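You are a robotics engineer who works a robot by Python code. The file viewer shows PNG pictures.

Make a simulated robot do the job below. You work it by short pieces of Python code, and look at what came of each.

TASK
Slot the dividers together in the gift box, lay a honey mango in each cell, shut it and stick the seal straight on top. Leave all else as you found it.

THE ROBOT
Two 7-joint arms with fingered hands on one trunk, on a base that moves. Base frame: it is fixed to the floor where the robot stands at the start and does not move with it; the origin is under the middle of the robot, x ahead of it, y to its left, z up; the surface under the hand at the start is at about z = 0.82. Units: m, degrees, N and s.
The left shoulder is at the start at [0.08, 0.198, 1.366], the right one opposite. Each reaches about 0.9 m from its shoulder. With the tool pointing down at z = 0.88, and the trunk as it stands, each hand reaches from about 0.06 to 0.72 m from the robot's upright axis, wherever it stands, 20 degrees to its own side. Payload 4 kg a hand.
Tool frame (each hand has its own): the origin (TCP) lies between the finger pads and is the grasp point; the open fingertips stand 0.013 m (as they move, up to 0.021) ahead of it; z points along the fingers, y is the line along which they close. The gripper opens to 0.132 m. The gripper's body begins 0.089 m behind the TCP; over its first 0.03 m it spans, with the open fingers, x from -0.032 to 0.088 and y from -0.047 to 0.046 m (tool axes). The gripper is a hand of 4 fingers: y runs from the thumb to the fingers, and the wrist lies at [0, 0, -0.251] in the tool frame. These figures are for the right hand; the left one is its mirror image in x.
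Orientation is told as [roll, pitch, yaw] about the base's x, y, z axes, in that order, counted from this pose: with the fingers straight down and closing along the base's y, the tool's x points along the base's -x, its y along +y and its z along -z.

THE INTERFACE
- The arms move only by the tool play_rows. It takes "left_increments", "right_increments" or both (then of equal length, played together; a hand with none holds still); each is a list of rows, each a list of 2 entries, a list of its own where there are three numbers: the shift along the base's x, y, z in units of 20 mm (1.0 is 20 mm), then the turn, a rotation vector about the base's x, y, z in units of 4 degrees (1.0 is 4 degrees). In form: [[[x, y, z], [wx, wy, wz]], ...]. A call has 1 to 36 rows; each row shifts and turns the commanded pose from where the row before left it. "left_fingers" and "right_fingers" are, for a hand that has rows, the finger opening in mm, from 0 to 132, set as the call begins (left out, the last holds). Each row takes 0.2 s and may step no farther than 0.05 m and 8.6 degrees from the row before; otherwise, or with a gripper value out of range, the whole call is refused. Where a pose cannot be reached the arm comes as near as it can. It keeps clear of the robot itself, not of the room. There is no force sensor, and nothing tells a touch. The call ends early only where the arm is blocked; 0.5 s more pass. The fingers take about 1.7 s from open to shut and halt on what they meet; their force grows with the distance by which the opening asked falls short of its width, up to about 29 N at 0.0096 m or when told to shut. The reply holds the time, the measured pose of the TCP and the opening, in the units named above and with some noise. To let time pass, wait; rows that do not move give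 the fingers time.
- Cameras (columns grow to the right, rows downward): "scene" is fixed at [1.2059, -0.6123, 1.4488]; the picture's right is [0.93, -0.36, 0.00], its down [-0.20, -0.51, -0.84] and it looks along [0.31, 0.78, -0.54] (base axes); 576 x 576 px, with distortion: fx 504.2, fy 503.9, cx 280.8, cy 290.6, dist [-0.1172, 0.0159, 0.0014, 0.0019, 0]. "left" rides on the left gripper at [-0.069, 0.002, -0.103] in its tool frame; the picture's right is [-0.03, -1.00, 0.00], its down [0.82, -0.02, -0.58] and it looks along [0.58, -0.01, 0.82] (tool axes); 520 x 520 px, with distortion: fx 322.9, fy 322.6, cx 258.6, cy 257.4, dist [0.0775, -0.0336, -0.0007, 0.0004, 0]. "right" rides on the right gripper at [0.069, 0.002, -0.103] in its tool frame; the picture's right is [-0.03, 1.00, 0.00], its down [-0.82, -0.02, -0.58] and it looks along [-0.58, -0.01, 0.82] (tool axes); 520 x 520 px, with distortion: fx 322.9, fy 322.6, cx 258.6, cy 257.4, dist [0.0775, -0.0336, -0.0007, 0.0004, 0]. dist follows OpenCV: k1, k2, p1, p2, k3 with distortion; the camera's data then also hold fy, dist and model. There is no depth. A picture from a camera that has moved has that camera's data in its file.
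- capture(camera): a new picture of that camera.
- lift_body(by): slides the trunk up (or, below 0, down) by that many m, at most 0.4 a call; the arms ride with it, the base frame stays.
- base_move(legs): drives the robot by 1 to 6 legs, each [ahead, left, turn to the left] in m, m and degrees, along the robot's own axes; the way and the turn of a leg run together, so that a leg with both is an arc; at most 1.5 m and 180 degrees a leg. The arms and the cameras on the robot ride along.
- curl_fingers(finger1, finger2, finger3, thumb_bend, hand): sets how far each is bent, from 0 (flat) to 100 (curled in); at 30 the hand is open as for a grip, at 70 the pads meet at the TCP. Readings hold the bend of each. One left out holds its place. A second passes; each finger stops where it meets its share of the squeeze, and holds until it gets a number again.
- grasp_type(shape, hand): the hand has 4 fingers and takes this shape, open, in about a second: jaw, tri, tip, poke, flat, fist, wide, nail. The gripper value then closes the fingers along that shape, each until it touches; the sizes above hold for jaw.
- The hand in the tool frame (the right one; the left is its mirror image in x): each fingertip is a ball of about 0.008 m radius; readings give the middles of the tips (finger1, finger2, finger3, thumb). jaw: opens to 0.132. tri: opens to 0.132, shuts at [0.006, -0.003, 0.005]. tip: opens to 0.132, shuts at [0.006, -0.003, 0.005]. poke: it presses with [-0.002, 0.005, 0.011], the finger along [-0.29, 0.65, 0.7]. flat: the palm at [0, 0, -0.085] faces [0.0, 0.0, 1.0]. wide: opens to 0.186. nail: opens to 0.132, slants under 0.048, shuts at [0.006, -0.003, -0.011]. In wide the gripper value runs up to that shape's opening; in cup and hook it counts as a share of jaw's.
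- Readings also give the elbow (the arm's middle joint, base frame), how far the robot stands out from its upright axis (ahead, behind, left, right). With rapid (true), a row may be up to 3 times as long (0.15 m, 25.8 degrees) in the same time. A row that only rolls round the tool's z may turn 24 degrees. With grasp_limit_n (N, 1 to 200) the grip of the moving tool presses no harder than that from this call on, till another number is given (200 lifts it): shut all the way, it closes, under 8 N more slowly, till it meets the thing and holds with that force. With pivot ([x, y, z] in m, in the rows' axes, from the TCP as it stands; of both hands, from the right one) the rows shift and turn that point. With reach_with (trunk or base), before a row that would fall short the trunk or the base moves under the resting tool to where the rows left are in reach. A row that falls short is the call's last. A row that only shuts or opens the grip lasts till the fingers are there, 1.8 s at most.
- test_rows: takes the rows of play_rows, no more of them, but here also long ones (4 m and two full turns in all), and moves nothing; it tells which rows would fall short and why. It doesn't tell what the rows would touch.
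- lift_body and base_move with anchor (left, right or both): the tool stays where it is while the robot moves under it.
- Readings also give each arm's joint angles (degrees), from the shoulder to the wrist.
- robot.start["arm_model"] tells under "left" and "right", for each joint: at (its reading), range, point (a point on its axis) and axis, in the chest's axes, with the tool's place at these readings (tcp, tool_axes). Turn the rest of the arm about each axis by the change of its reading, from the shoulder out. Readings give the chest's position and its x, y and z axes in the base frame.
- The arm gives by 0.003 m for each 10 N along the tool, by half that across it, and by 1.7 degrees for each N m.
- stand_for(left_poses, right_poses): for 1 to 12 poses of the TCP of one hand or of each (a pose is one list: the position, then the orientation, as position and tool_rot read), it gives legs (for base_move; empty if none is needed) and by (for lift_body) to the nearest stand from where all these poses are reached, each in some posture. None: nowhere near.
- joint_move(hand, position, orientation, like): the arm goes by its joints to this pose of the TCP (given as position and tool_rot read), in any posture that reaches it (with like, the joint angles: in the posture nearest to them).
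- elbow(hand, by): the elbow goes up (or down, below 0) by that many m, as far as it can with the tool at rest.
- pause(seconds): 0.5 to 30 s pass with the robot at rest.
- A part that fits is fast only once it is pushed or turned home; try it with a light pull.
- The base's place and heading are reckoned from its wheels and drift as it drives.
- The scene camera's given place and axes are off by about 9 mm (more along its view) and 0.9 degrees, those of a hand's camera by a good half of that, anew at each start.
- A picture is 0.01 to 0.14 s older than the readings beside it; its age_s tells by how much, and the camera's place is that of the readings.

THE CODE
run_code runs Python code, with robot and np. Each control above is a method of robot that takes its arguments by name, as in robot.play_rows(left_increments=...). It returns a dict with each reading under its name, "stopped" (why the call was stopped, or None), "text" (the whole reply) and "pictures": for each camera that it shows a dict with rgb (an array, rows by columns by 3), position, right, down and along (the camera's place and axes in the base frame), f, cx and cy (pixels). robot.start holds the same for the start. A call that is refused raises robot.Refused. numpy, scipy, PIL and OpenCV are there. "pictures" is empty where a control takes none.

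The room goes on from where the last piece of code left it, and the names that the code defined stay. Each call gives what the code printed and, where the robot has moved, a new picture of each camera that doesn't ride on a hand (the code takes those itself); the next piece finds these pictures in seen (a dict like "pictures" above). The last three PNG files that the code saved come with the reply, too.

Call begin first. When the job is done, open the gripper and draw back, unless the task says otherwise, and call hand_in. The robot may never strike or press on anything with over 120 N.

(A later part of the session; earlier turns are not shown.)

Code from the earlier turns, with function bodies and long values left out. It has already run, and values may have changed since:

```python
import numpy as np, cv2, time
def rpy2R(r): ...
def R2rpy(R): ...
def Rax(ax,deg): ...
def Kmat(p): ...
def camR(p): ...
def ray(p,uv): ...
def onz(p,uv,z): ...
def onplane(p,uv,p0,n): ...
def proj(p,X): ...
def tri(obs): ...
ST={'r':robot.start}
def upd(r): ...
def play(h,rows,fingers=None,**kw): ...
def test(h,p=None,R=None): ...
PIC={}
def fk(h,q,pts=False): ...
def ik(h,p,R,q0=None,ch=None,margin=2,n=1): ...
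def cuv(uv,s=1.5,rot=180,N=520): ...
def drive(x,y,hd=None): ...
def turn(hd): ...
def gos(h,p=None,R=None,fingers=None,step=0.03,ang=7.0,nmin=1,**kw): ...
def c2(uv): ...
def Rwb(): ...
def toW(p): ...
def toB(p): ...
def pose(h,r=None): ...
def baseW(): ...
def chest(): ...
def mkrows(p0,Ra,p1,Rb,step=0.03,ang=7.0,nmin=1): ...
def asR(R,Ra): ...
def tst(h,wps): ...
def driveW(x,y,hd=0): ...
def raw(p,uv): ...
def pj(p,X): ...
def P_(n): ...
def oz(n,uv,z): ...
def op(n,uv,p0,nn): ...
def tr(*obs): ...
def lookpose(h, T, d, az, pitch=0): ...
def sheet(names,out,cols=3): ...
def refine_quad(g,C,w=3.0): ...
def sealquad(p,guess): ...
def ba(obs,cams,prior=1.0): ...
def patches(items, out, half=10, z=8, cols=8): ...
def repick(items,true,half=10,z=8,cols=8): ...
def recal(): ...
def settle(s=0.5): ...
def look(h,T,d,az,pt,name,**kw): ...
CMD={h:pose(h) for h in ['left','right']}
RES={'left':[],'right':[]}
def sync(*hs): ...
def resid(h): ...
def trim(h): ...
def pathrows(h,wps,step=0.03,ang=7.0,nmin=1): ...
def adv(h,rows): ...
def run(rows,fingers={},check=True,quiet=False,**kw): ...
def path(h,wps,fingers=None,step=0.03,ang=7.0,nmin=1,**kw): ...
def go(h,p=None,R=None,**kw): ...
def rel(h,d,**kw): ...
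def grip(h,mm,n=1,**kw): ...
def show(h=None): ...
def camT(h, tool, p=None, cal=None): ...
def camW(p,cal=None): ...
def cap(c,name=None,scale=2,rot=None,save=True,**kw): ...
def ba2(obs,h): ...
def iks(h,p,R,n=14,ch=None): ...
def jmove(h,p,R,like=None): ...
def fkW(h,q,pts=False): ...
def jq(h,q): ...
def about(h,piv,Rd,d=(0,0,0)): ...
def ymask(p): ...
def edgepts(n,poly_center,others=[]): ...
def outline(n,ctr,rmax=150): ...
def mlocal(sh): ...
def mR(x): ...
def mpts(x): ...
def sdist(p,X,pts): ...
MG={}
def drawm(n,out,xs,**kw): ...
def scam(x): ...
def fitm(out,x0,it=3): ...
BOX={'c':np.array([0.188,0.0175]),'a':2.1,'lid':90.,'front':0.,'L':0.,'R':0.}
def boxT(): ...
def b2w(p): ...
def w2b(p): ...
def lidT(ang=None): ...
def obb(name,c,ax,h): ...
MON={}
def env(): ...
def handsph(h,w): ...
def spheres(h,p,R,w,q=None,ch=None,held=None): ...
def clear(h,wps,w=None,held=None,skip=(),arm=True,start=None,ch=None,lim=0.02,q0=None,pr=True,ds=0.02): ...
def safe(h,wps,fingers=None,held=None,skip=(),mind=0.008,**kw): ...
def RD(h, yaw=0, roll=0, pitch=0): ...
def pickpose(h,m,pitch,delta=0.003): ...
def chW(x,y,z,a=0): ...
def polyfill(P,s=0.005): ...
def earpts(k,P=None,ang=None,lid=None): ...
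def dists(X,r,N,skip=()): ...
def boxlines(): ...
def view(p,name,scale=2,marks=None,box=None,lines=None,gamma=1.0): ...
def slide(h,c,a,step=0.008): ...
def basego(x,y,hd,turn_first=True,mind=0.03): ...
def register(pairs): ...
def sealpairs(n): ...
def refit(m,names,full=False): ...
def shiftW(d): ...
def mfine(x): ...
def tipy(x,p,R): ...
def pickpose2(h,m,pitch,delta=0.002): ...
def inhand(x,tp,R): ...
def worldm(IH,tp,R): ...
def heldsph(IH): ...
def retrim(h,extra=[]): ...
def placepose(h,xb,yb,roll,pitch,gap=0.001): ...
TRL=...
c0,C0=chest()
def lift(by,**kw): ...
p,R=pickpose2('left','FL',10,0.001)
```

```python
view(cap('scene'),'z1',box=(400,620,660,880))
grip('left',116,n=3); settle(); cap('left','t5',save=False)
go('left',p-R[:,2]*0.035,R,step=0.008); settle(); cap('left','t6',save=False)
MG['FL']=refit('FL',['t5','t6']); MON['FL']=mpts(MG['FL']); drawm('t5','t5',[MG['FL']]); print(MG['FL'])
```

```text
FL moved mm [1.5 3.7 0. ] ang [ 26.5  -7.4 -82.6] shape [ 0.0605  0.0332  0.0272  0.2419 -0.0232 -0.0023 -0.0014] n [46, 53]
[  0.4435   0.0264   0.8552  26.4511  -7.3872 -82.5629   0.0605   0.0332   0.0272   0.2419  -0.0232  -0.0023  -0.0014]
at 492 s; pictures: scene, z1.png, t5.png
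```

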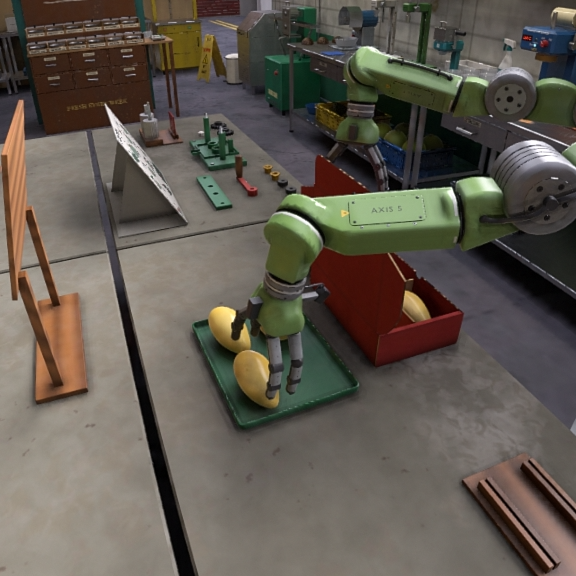

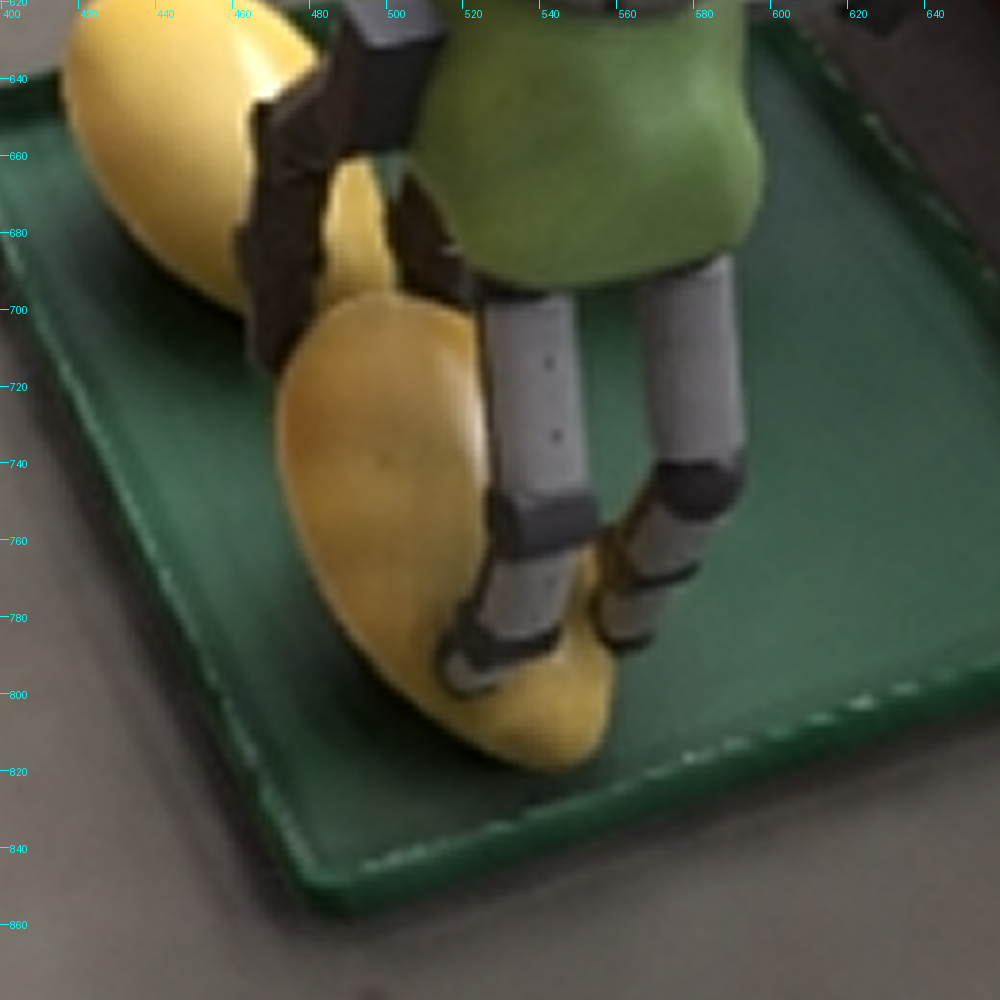

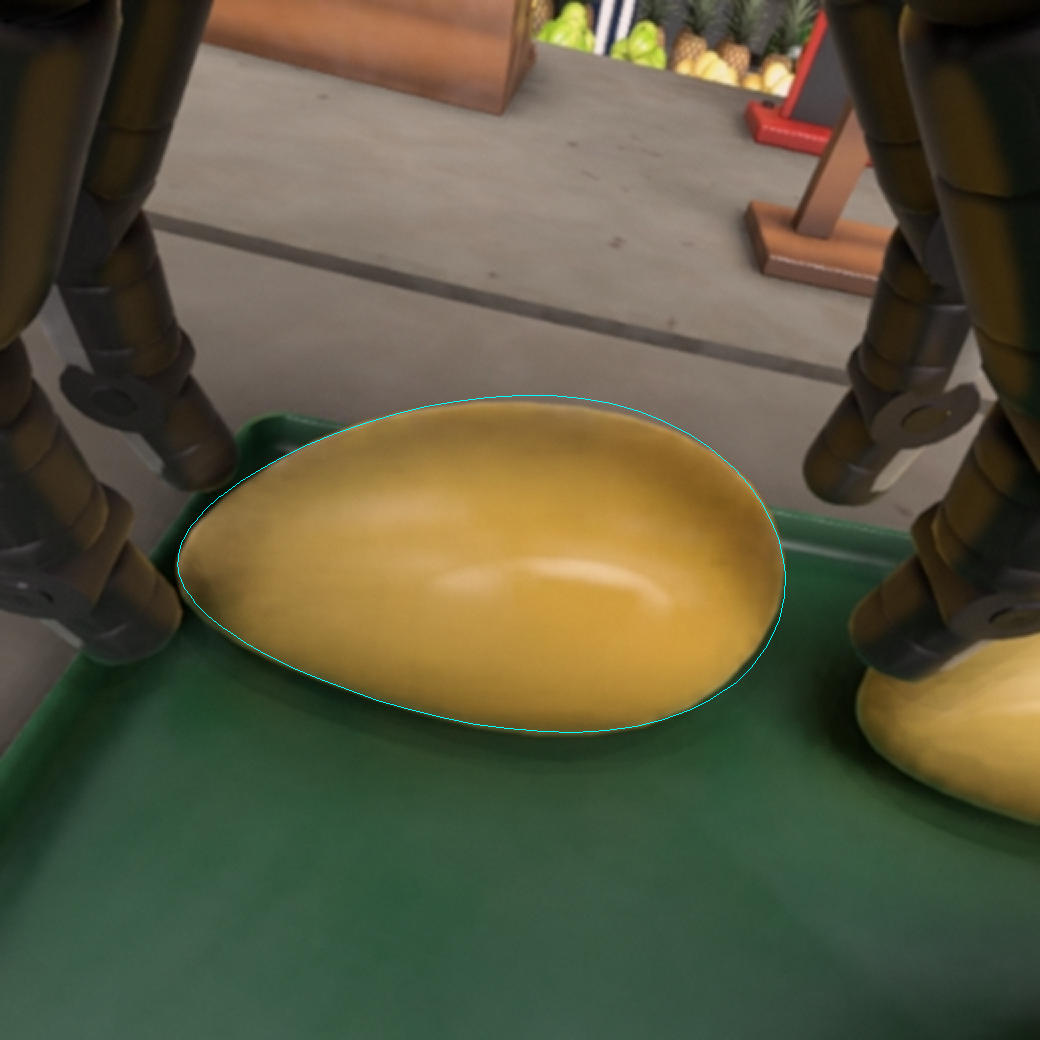

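```python
p,R=pickpose2('left','FL',8,-0.0045); p=p+[0,-0.002,0]; print(p,R2rpy(R))
safe('left',[(p-R[:,2]*0.03,R),(p,R)],fingers=108,skip=['FL','tray'],mind=0.002,step=0.006); settle(); show('left')
cap('left','t2',save=False); IH=inhand(MG['FL'],*PIC['t2']['best']); view(cap('scene'),'z1',box=(400,620,660,880))
grip('left',0,grasp_limit_n=10); settle(); print(ST['r']['left_gripper_width'],ST['r']['left_fingertips']); cap('left','t3',save=False)
rel('left',[0,0,0.01],step=0.002); settle(2); print(ST['r']['left_gripper_width'],ST['r']['left_fingertips']); cap('left','t4',save=False)
sheet(['t2','t3','t4'],'sheet'); view(cap('scene'),'z2',box=(400,620,660,880));
```

```text
tips y [ 0.0605 -0.0605  0.0605 -0.0605] adj [-0.0144  0.6654  0.1529]
[0.4422 0.0215 0.8552] [   7.4378    7.953  -171.6808]
left near {'table': (12, 'finger', 1), 'FR': (8, 'finger', 1)} IK miss 0.007
left near {'table': (12, 'finger', 1), 'FR': (11, 'finger', 1)} IK miss 0.007
Traceback (most recent call last):
  File "code94", line 3, in <module>
    safe('left',[(p-R[:,2]*0.03,R),(p,R)],fingers=108,skip=['FL','tray'],mind=0.002,step=0.006); settle(); show('left')
    ~~~~^^^^^^^^^^^^^^^^^^^^^^^^^^^^^^^^^^^^^^^^^^^^^^^^^^^^^^^^^^^^^^^^^^^^^^^^^^^^^^^^^^^^^^^
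RuntimeError: left hand would fall short: row 6, 7 (row 6: the arm is stretched; short by 0.007 m and 0.0 degrees; the last pose is in reach with the trunk moved by -0.05 m; with reach_with the robot looks for a place from which the rows are in reach)
left fingertips at the last pose, as now bent (base frame): [[1.546, 0.064, 0.856], [1.51, 0.062, 0.861], [1.516, -0.069, 0.844], [1.551, -0.067, 0.838]]
at 492 s; pictures: scene
```

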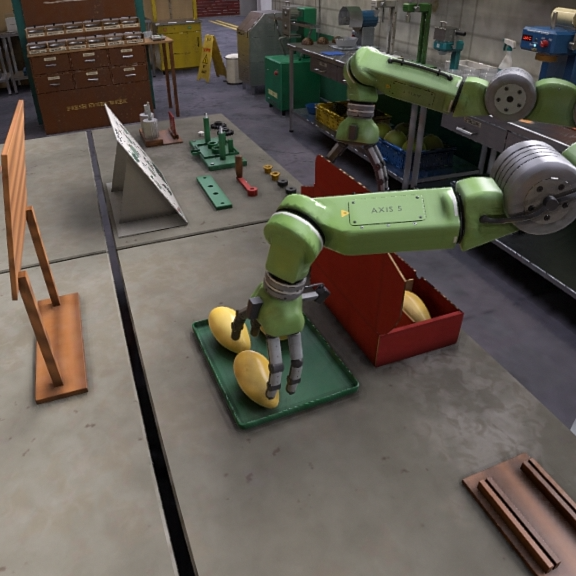

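```python
lift(-0.05,anchor='both')
R=Rax([0,0,1],0)@R@Rax([1,0,0],0); 
safe('left',[(p-R[:,2]*0.03,R),(p,R)],fingers=108,skip=['FL','tray'],mind=0.002,step=0.006); settle(); show('left')
cap('left','t2',save=False); IH=inhand(MG['FL'],*PIC['t2']['best']); view(cap('scene'),'z1',box=(400,620,660,880))
grip('left',0,grasp_limit_n=10); settle(); print(ST['r']['left_gripper_width'],ST['r']['left_fingertips']); cap('left','t3',save=False)
rel('left',[0,0,0.01],step=0.002); settle(2); print(ST['r']['left_gripper_width'],ST['r']['left_fingertips']); cap('left','t4',save=False)
sheet(['t2','t3','t4'],'sheet'); view(cap('scene'),'z2',box=(400,620,660,880));
```

```text
left [0.4318 0.0269 0.8944] [   9.3    9.8 -171.7] w 0.1155 bend [35.0, 35.0, 35.0, 35.0] res [-1.5  1.2  0.   0.1  0.1  0. ] q [2.6, 34.8, 28.2, 26.7, 29.4, -91.0, -30.3]
right [ 0.0706 -0.362   1.0023] [  0.  -10.1  45.1] w 0.1315 bend [30.0, 30.0, 30.0, 30.0] res [ 0.6 -2.   0.   0.1 -0.1  0.1] q [16.5, 7.3, 75.8, 21.4, 58.3, -131.2, -129.4]
baseW [ -0.2972   0.1689 -28.3329] trunk [-0.77, 0.07] t 495.9
left near {'table': (12, 'finger', 1), 'FR': (8, 'finger', 1)} 
left near {'table': (12, 'finger', 1), 'FR': (11, 'finger', 1)} 
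left [0.4424 0.0223 0.8563] [   7.3    8.1 -171.6] w 0.1057 bend [38.0, 37.0, 37.0, 39.0] res [ 0.2  0.8  1.1  0.2 -0.1  0.1] q [2.4, 53.3, 6.5, 17.5, 23.9, -78.4, -34.7]
0.095 [[-0.0185, 0.0543, 0.0046], [0.0179, 0.0552, 0.005], [0.0186, -0.0593, 0.0053], [-0.0195, -0.0521, 0.0046]]
0.0866 [[-0.0178, 0.0475, 0.0059], [0.0175, 0.0494, 0.0055], [0.0182, -0.0578, 0.006], [-0.0191, -0.0465, 0.0064]]
at 503 s; pictures: scene, z1.png, sheet.png, z2.png
```

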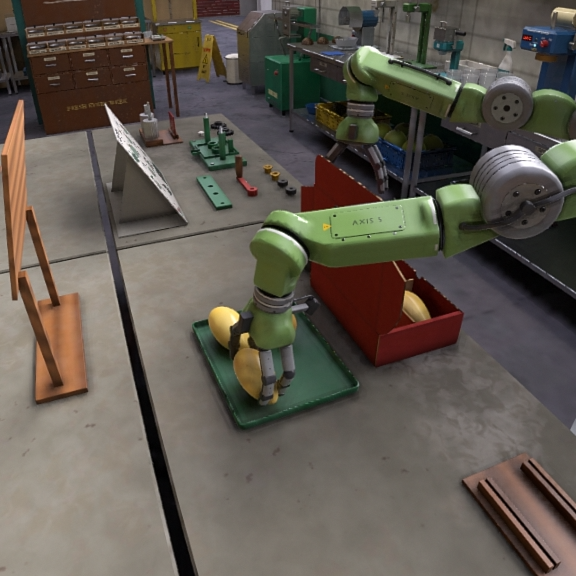

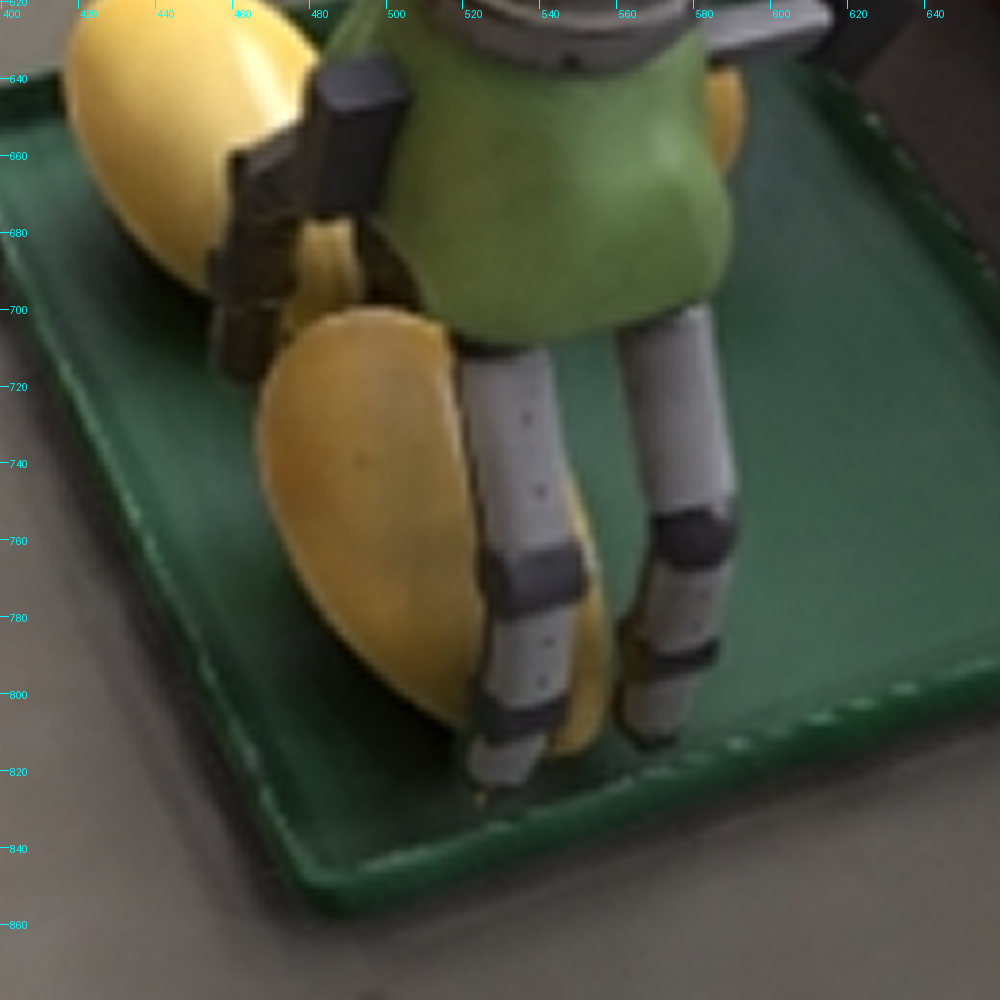

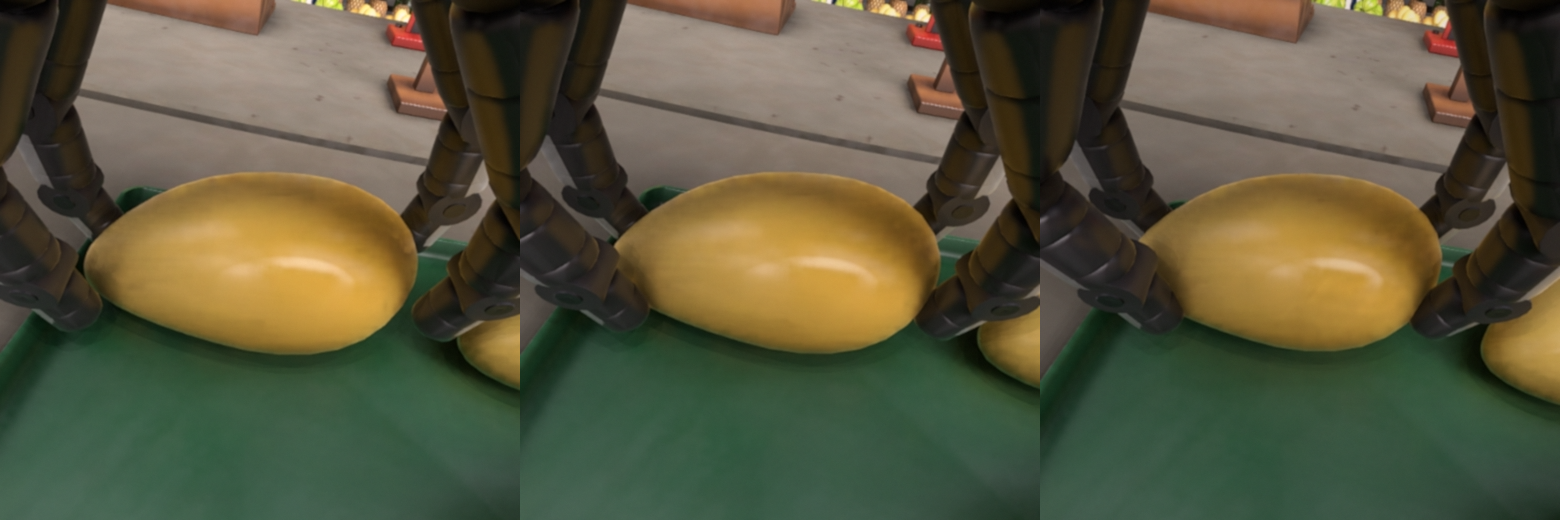

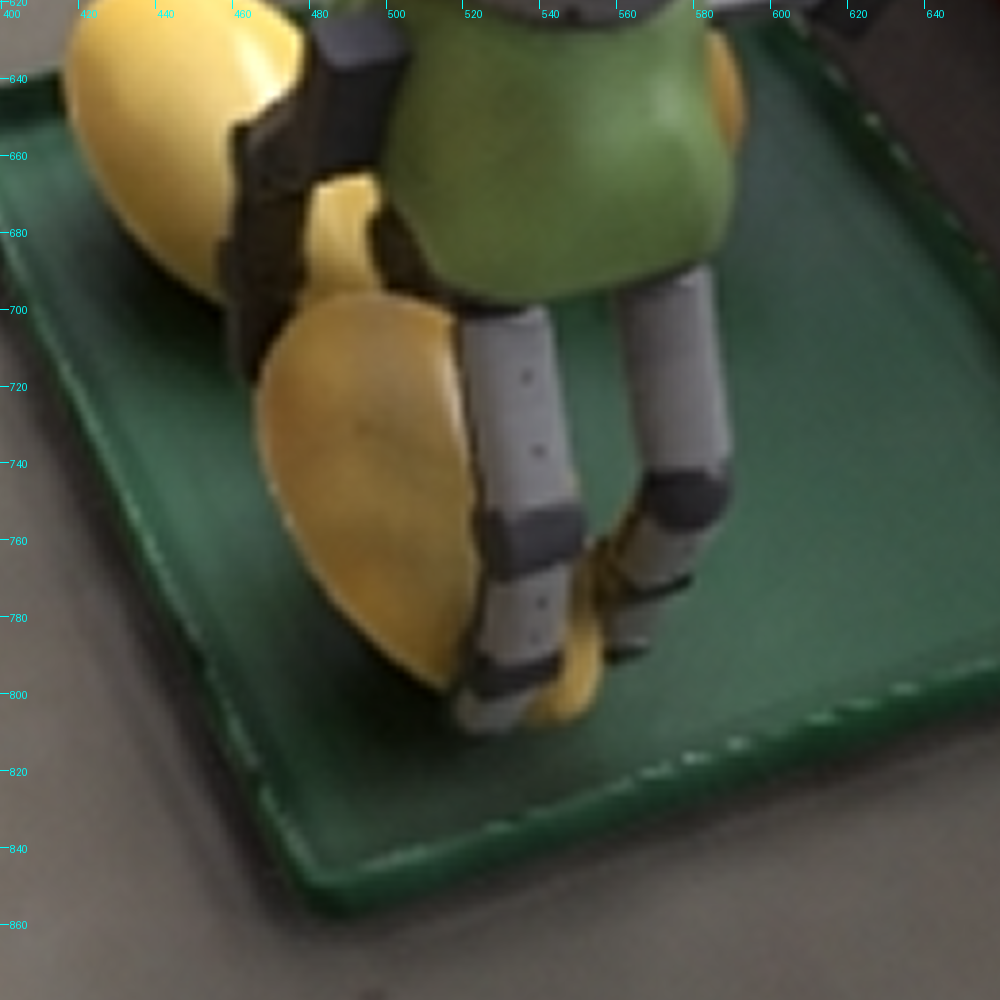

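```python
rel('left',[0,0,0.004],step=0.002)
for i in range(3):
    run({'left':pathrows('left',[(CMD['left'][0]+d,None) for d in [[0,0,0.012],[0,0,0.0],[-0.015,0,0],[0,0,0],[0,0.012,0],[0,0,0]]])}); settle(1)
    print(ST['r']['left_gripper_width'],ST['r']['left_fingertips'])
cap('left','t7',save=False); drawm('t7','t7',[worldm(IH,*PIC['t7']['best'])]); view(cap('scene','t8',save=False),'z2',box=(400,620,660,880));
```

```text
0.0865 [[-0.0178, 0.0475, 0.0059], [0.0175, 0.0494, 0.0055], [0.0185, -0.056, 0.006], [-0.0191, -0.0465, 0.0064]]
0.0862 [[-0.0178, 0.0475, 0.0059], [0.0183, 0.0493, 0.0054], [0.0185, -0.056, 0.006], [-0.0191, -0.0465, 0.0064]]
0.0861 [[-0.0178, 0.0475, 0.0059], [0.0183, 0.0493, 0.0054], [0.0185, -0.056, 0.006], [-0.0204, -0.0469, 0.0056]]
at 512 s; pictures: scene, t7.png, z2.png
```

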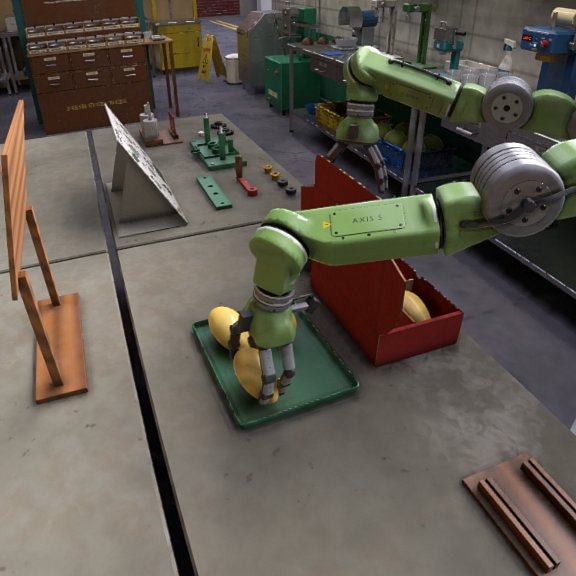

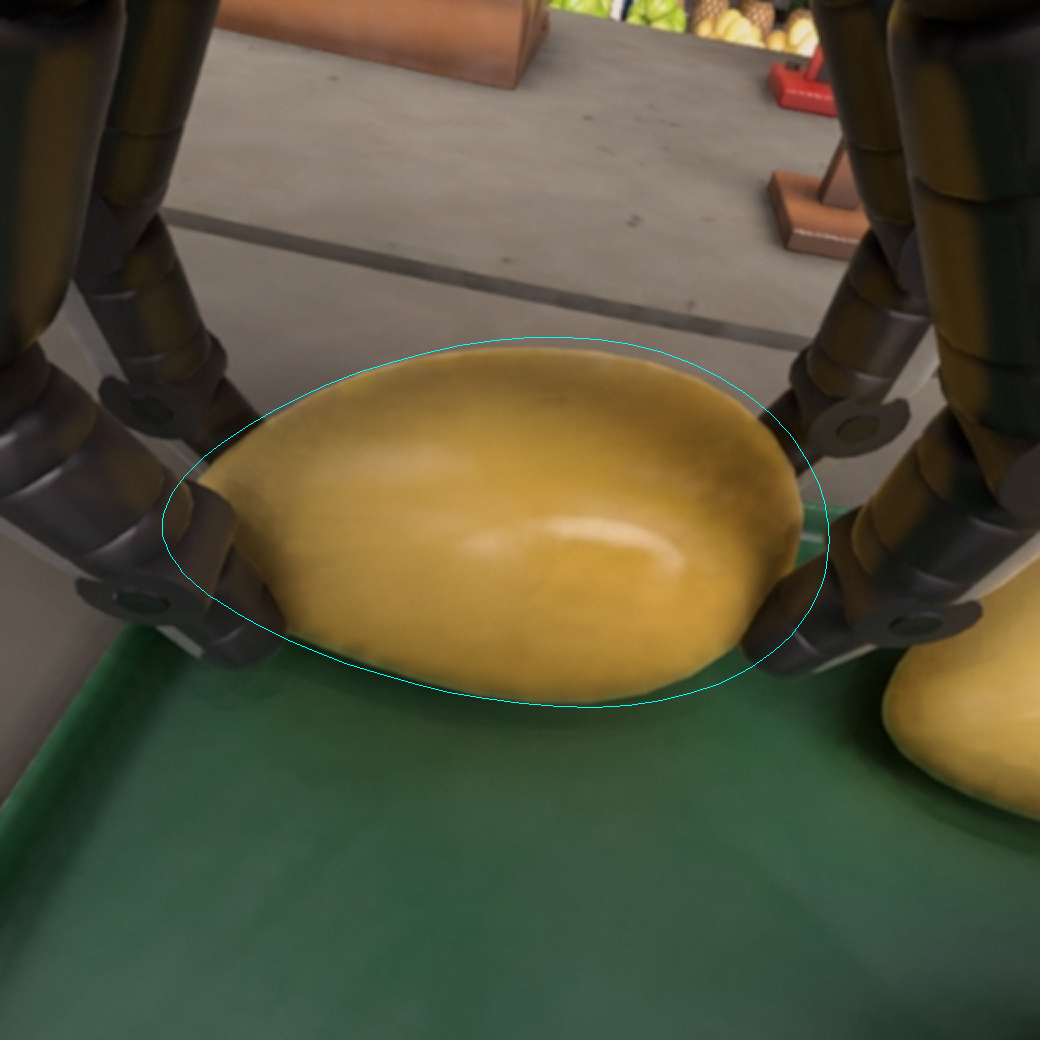

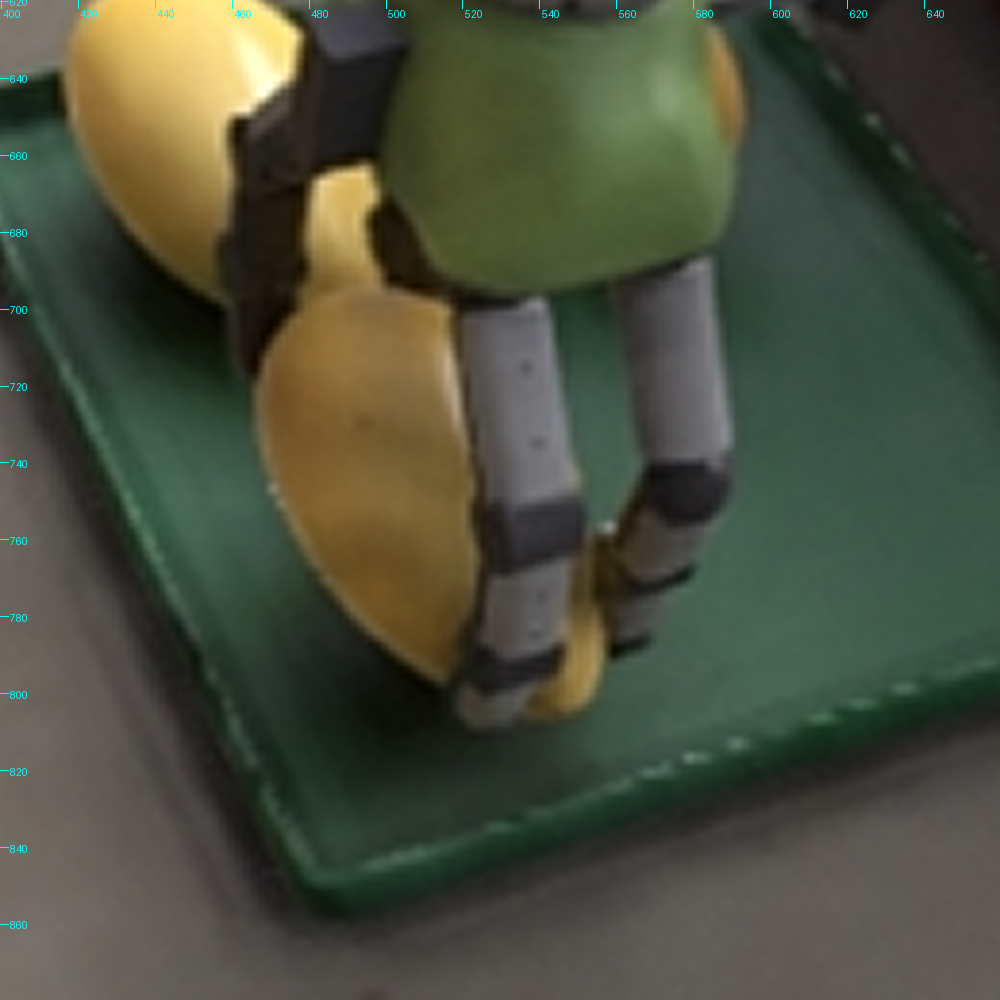

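```python
IH=(IH[0]+[0.001,-0.004,0.002],IH[1],IH[2]); HS=heldsph(IH); MON.pop('FL')
safe('left',[(CMD['left'][0]+[-0.003,0.005,0.025],None),([0.37,0.2,0.9],RD('left',0,6,3))],held=HS,step=0.012,ang=3,mind=0.003); print(ST['r']['left_gripper_width'])
lift(0.07,anchor='both')
wp=[([0.27,0.21,0.92],RD('left',0,6,-10)),([0.18,0.2,0.945],RD('left',0,3,-16)),([0.135,0.12,0.95],RD('left',0,3,-10)),([0.125,0.03,0.95],RD('left',0,3,-2)),([0.15,-0.035,0.95],RD('left',0.5,6,10))]
safe('left',wp,held=HS,step=0.012,ang=3); settle(); show('left'); print(ST['r']['left_fingertips'])
safe('right',[([0.045,-0.19,1.0],RD('right',55,0,12))]); settle()
for h,n in [('left','u1'),('right','u2')]:
    cap(h,n,save=False); drawm(n,n,[worldm(IH,*PIC['u1']['best'])],lines=boxlines(),gamma=0.7)
```

```text
left near {'tray': (12, 'load', 0)} 
0.0861
left [0.368  0.2012 0.9022] [   5.7    2.8 -179.6] w 0.0861 bend [46.0, 45.0, 41.0, 45.0] res [-2.   1.2  0.   0.3  0.2  0.1] q [18.9, 6.2, 57.3, 27.0, 38.2, -104.6, -47.6]
right [ 0.0705 -0.361   0.9995] [  0.  -10.1  45.1] w 0.1315 bend [30.0, 30.0, 30.0, 30.0] res [ 0.5 -1.   0.   0.1 -0.1  0.1] q [16.5, 6.4, 72.1, 21.5, 53.6, -124.1, -134.7]
baseW [ -0.2972   0.1689 -28.3329] trunk [-0.806, 0.034] t 520.1
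left near {'wallL': (19, 'load', 3)} 
left [ 0.1493 -0.0331  0.9497] [   5.7    9.9 -178.4] w 0.0855 bend [47.0, 45.0, 41.0, 45.0] res [-0.7  1.9 -0.3  0.4  0.1  0.1] q [-25.3, -25.6, 81.1, 48.2, 32.8, -114.0, 1.4]
[[-0.0177, 0.0459, 0.006], [0.0183, 0.0493, 0.0054], [0.0185, -0.056, 0.006], [-0.02, -0.0461, 0.0054]]
right near {}
at 532 s; pictures: scene, u1.png, u2.png
```

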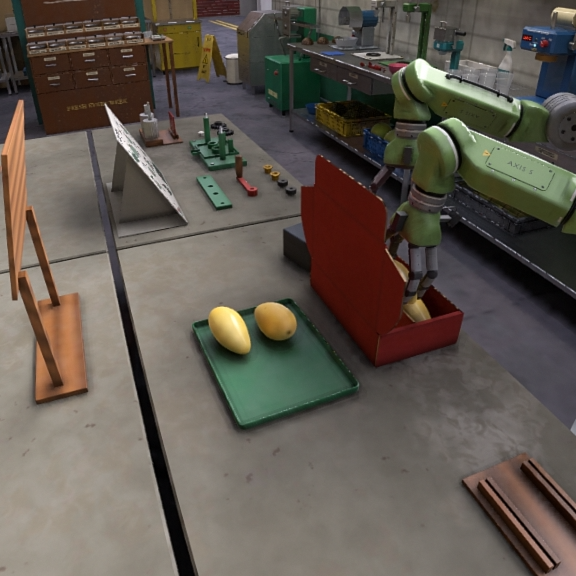

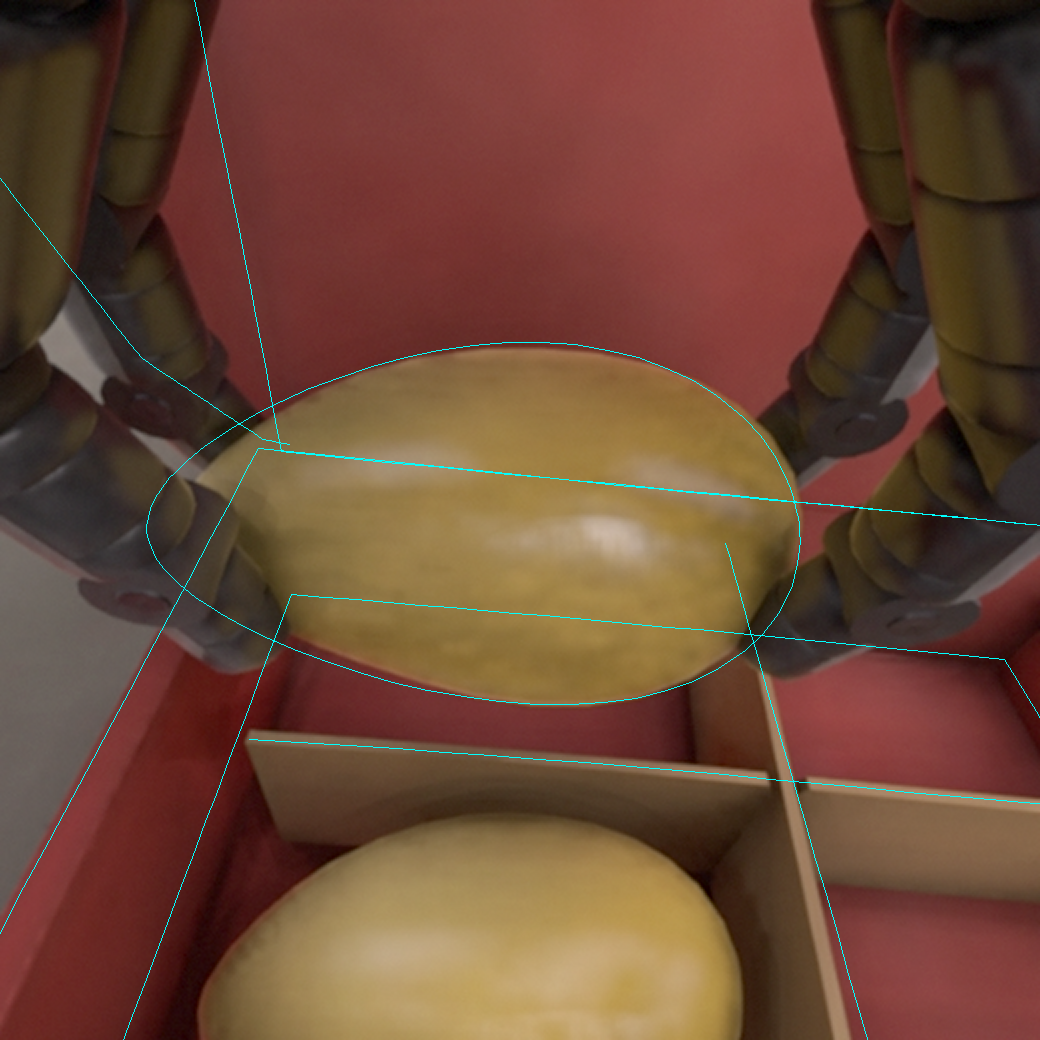

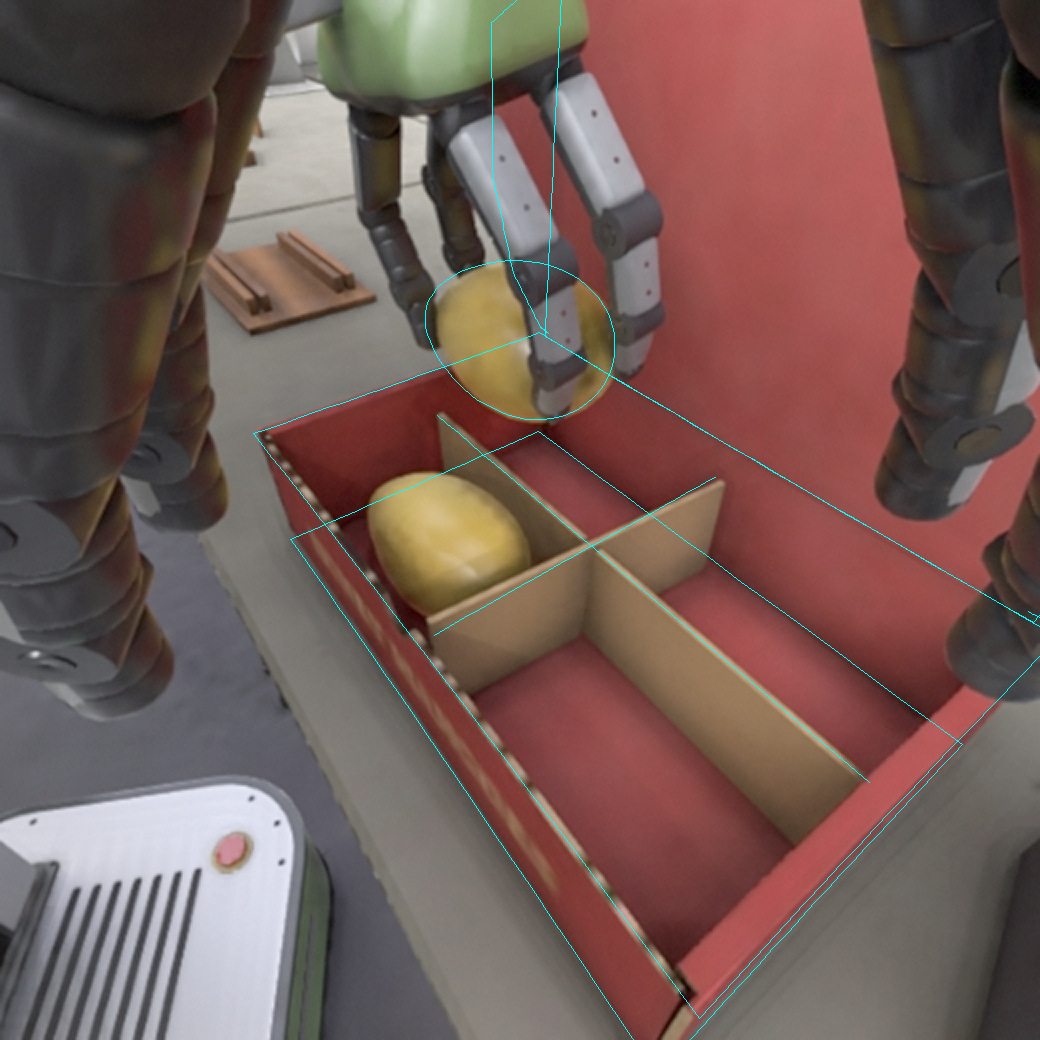

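```python
BOX['c']=np.array([0.1375,-0.0995]); BOX['cross']=(-0.0005,-0.011)
pp,Rp=placepose('left',0.043,0.061,7,12); print(pp)
for w in [86,100]: clear('left',[(pp,Rp)],start=(pp+[0,0,0.075],Rp),w=w,lim=0.015,ds=0.005,arm=False)
Q=w2b(mfine(worldm(IH,pp,Rp))); print(Q.min(0),Q.max(0))
safe('left',[(pp+[-0.004,0,0.075],Rp)],step=0.008,ang=3,mind=0.005); go('left',pp+[0,0,0.035],step=0.006); settle(); show('left')
cap('left','u3',gamma=0.7); cap('right','u4',save=False); view(PIC['u4'],'u4',box=(300,150,800,650),gamma=0.7);
```

```text
[ 0.1789 -0.0375  0.8558]
left near {'table': (14, 'finger', 0), 'wallL': (6, 'finger', 0), 'divL': (6, 'finger', 0), 'divS': (4, 'finger', 0), 'lid': (12, 'bump', 0)} 
left near {'table': (13, 'finger', 0), 'wallL': (4, 'finger', 0), 'divL': (7, 'finger', 0), 'divS': (0, 'finger', 0), 'lid': (12, 'bump', 0)} 
[0.0123 0.0094 0.8235] [0.0775 0.1296 0.8835]
left near {'lid': (18, 'bump', 0)} 
left [ 0.1788 -0.0364  0.8889] [   6.9   11.8 -178. ] w 0.0854 bend [47.0, 45.0, 41.0, 45.0] res [-0.1  1.2 -1.9  0.2  0.1  0. ] q [-22.8, -20.1, 72.4, 40.9, 23.9, -96.4, -8.2]
at 536 s; pictures: scene, u3.png, u4.png
```

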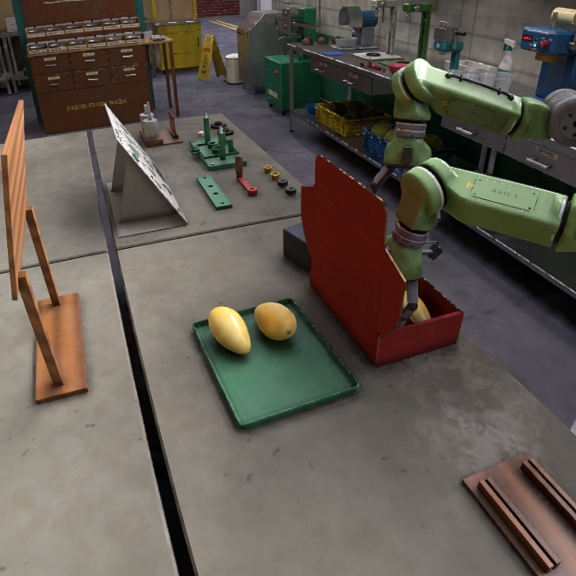

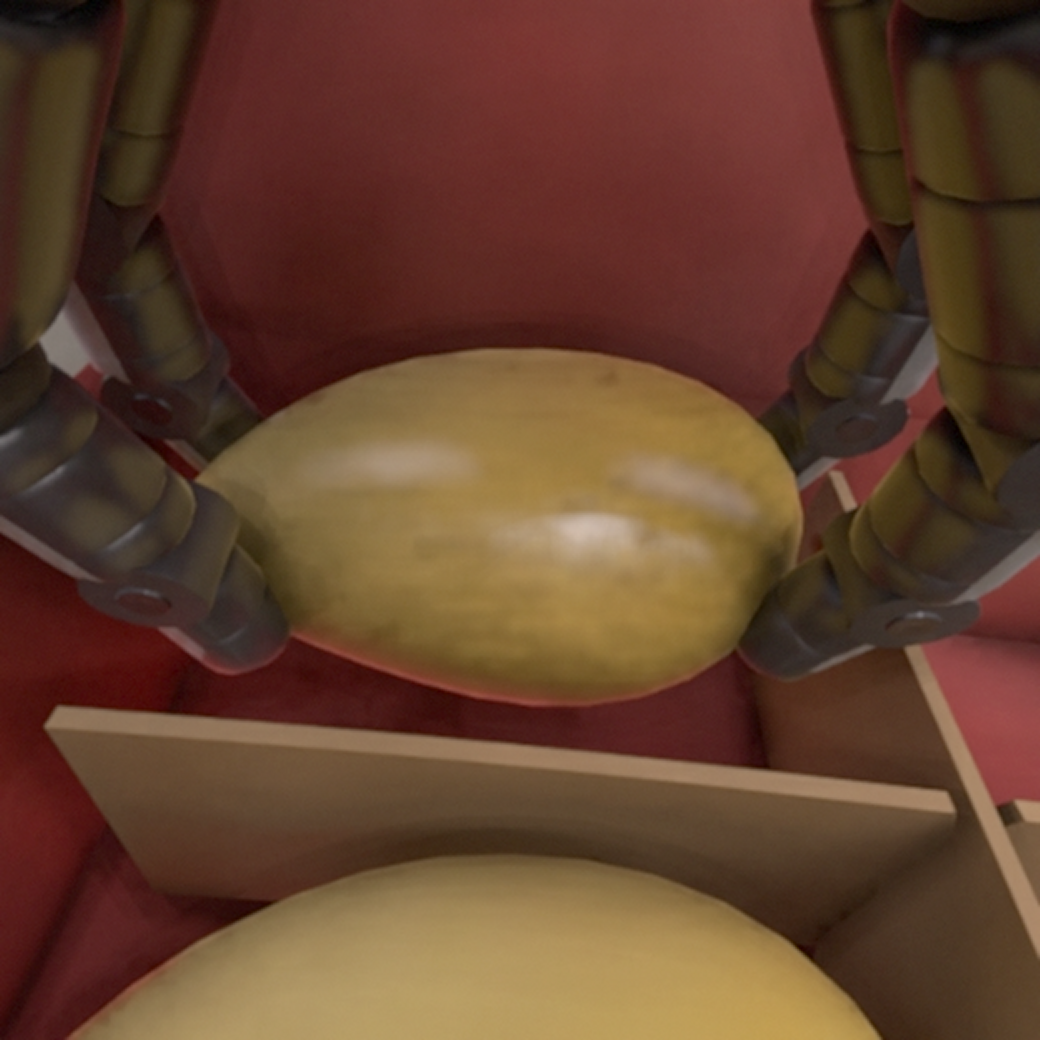

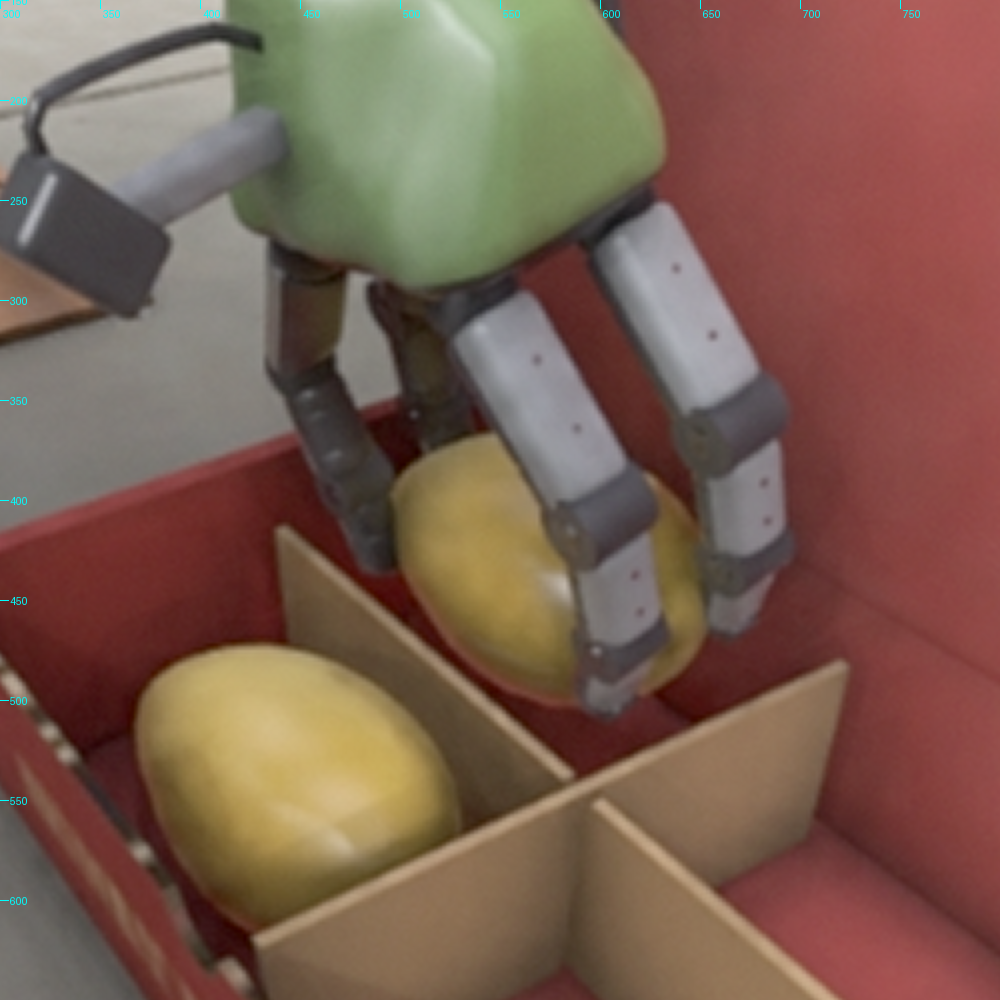

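```python
go('left',pp+[0,0,0.0005],step=0.003); settle(); show('left'); cap('left','u5',save=False)
grip('left',99,n=3); settle(); print(ST['r']['left_gripper_width'],ST['r']['left_fingertips']); cap('left','u6',save=False)
rel('left',[-0.002,0,0.014],step=0.003); settle(); cap('left','u7',save=False); cap('right','u8',save=False); view(PIC['u8'],'u8',box=(300,200,800,700),gamma=0.7)
sheet(['u5','u6','u7'],'sheet')
```

```text
left [ 0.1789 -0.0379  0.8577] [   7.1   12.  -177.9] w 0.085 bend [47.0, 45.0, 41.0, 45.0] res [-0.1 -0.3  1.4  0.1 -0.1  0.1] q [-22.8, -17.8, 67.4, 39.4, 21.4, -90.6, -10.2]
0.1001 [[-0.0181, 0.0583, 0.0047], [0.0185, 0.0582, 0.0052], [0.0179, -0.0571, 0.006], [-0.018, -0.0577, 0.0065]]
at 544 s; pictures: scene, u8.png, sheet.png
```

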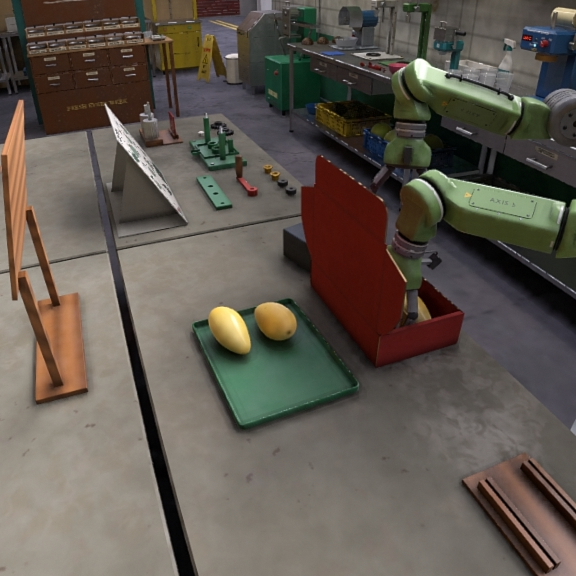

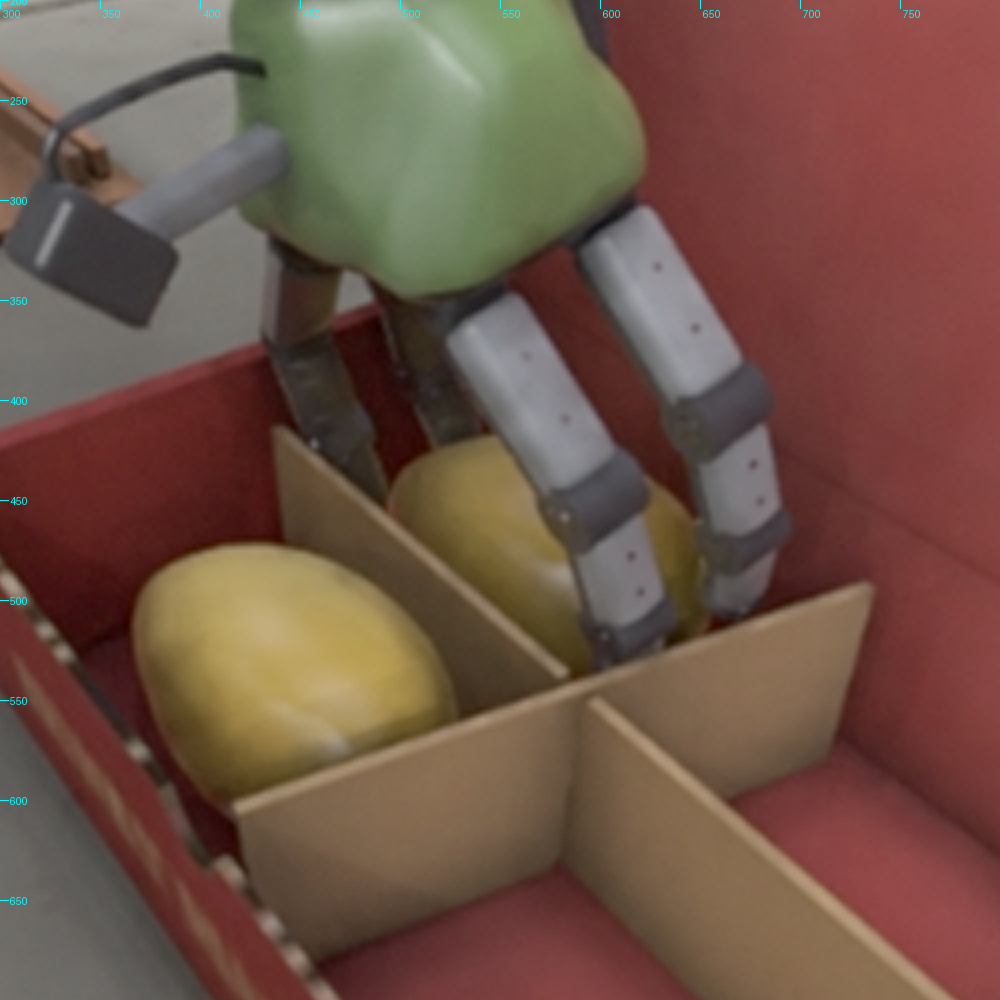

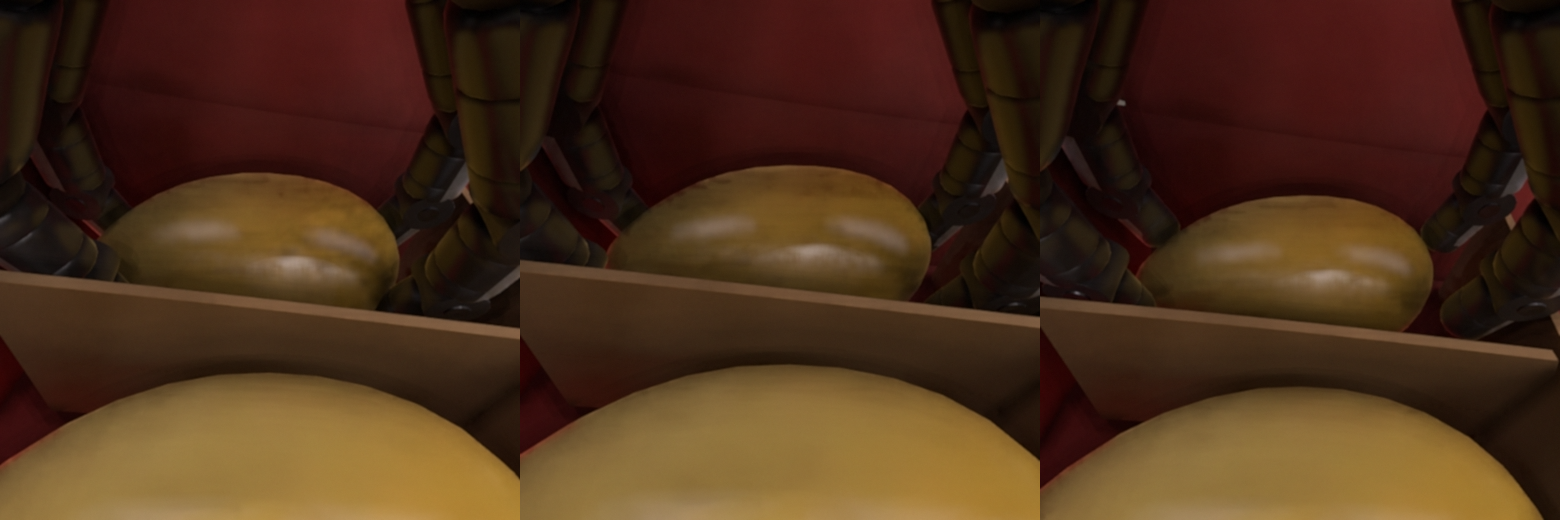

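```python
rel('left',[-0.004,0,0.04],step=0.006); go('left',[0.125,-0.04,0.955],RD('left',0.5,0,0),fingers=120); settle()
safe('right',[([0.05,-0.25,1.01],None)])
cap('left','u9',lines=boxlines(),gamma=0.7); cap('right','u10',lines=boxlines(),gamma=0.7); show()
```

```text
right near {} 
left [ 0.1235 -0.0408  0.9547] [  -0.5   -0.1 -179.1] w 0.1198 bend [34.0, 34.0, 34.0, 34.0] res [-1.5 -0.8 -0.3  0.5  0.1  0.4] q [-26.0, -16.7, 87.8, 26.5, 41.3, -121.2, 6.5]
right [ 0.051  -0.2525  1.0107] [  0.2 -12.3  54.9] w 0.1315 bend [30.0, 30.0, 30.0, 30.0] res [ 1.  -2.5  0.7  0.4 -0.  -0.1] q [8.8, -18.4, 89.4, 36.0, 64.2, -136.4, -126.9]
baseW [ -0.2972   0.1689 -28.3329] trunk [-0.803, 0.037] t 548.5
at 548 s; pictures: scene, u9.png, u10.png
```

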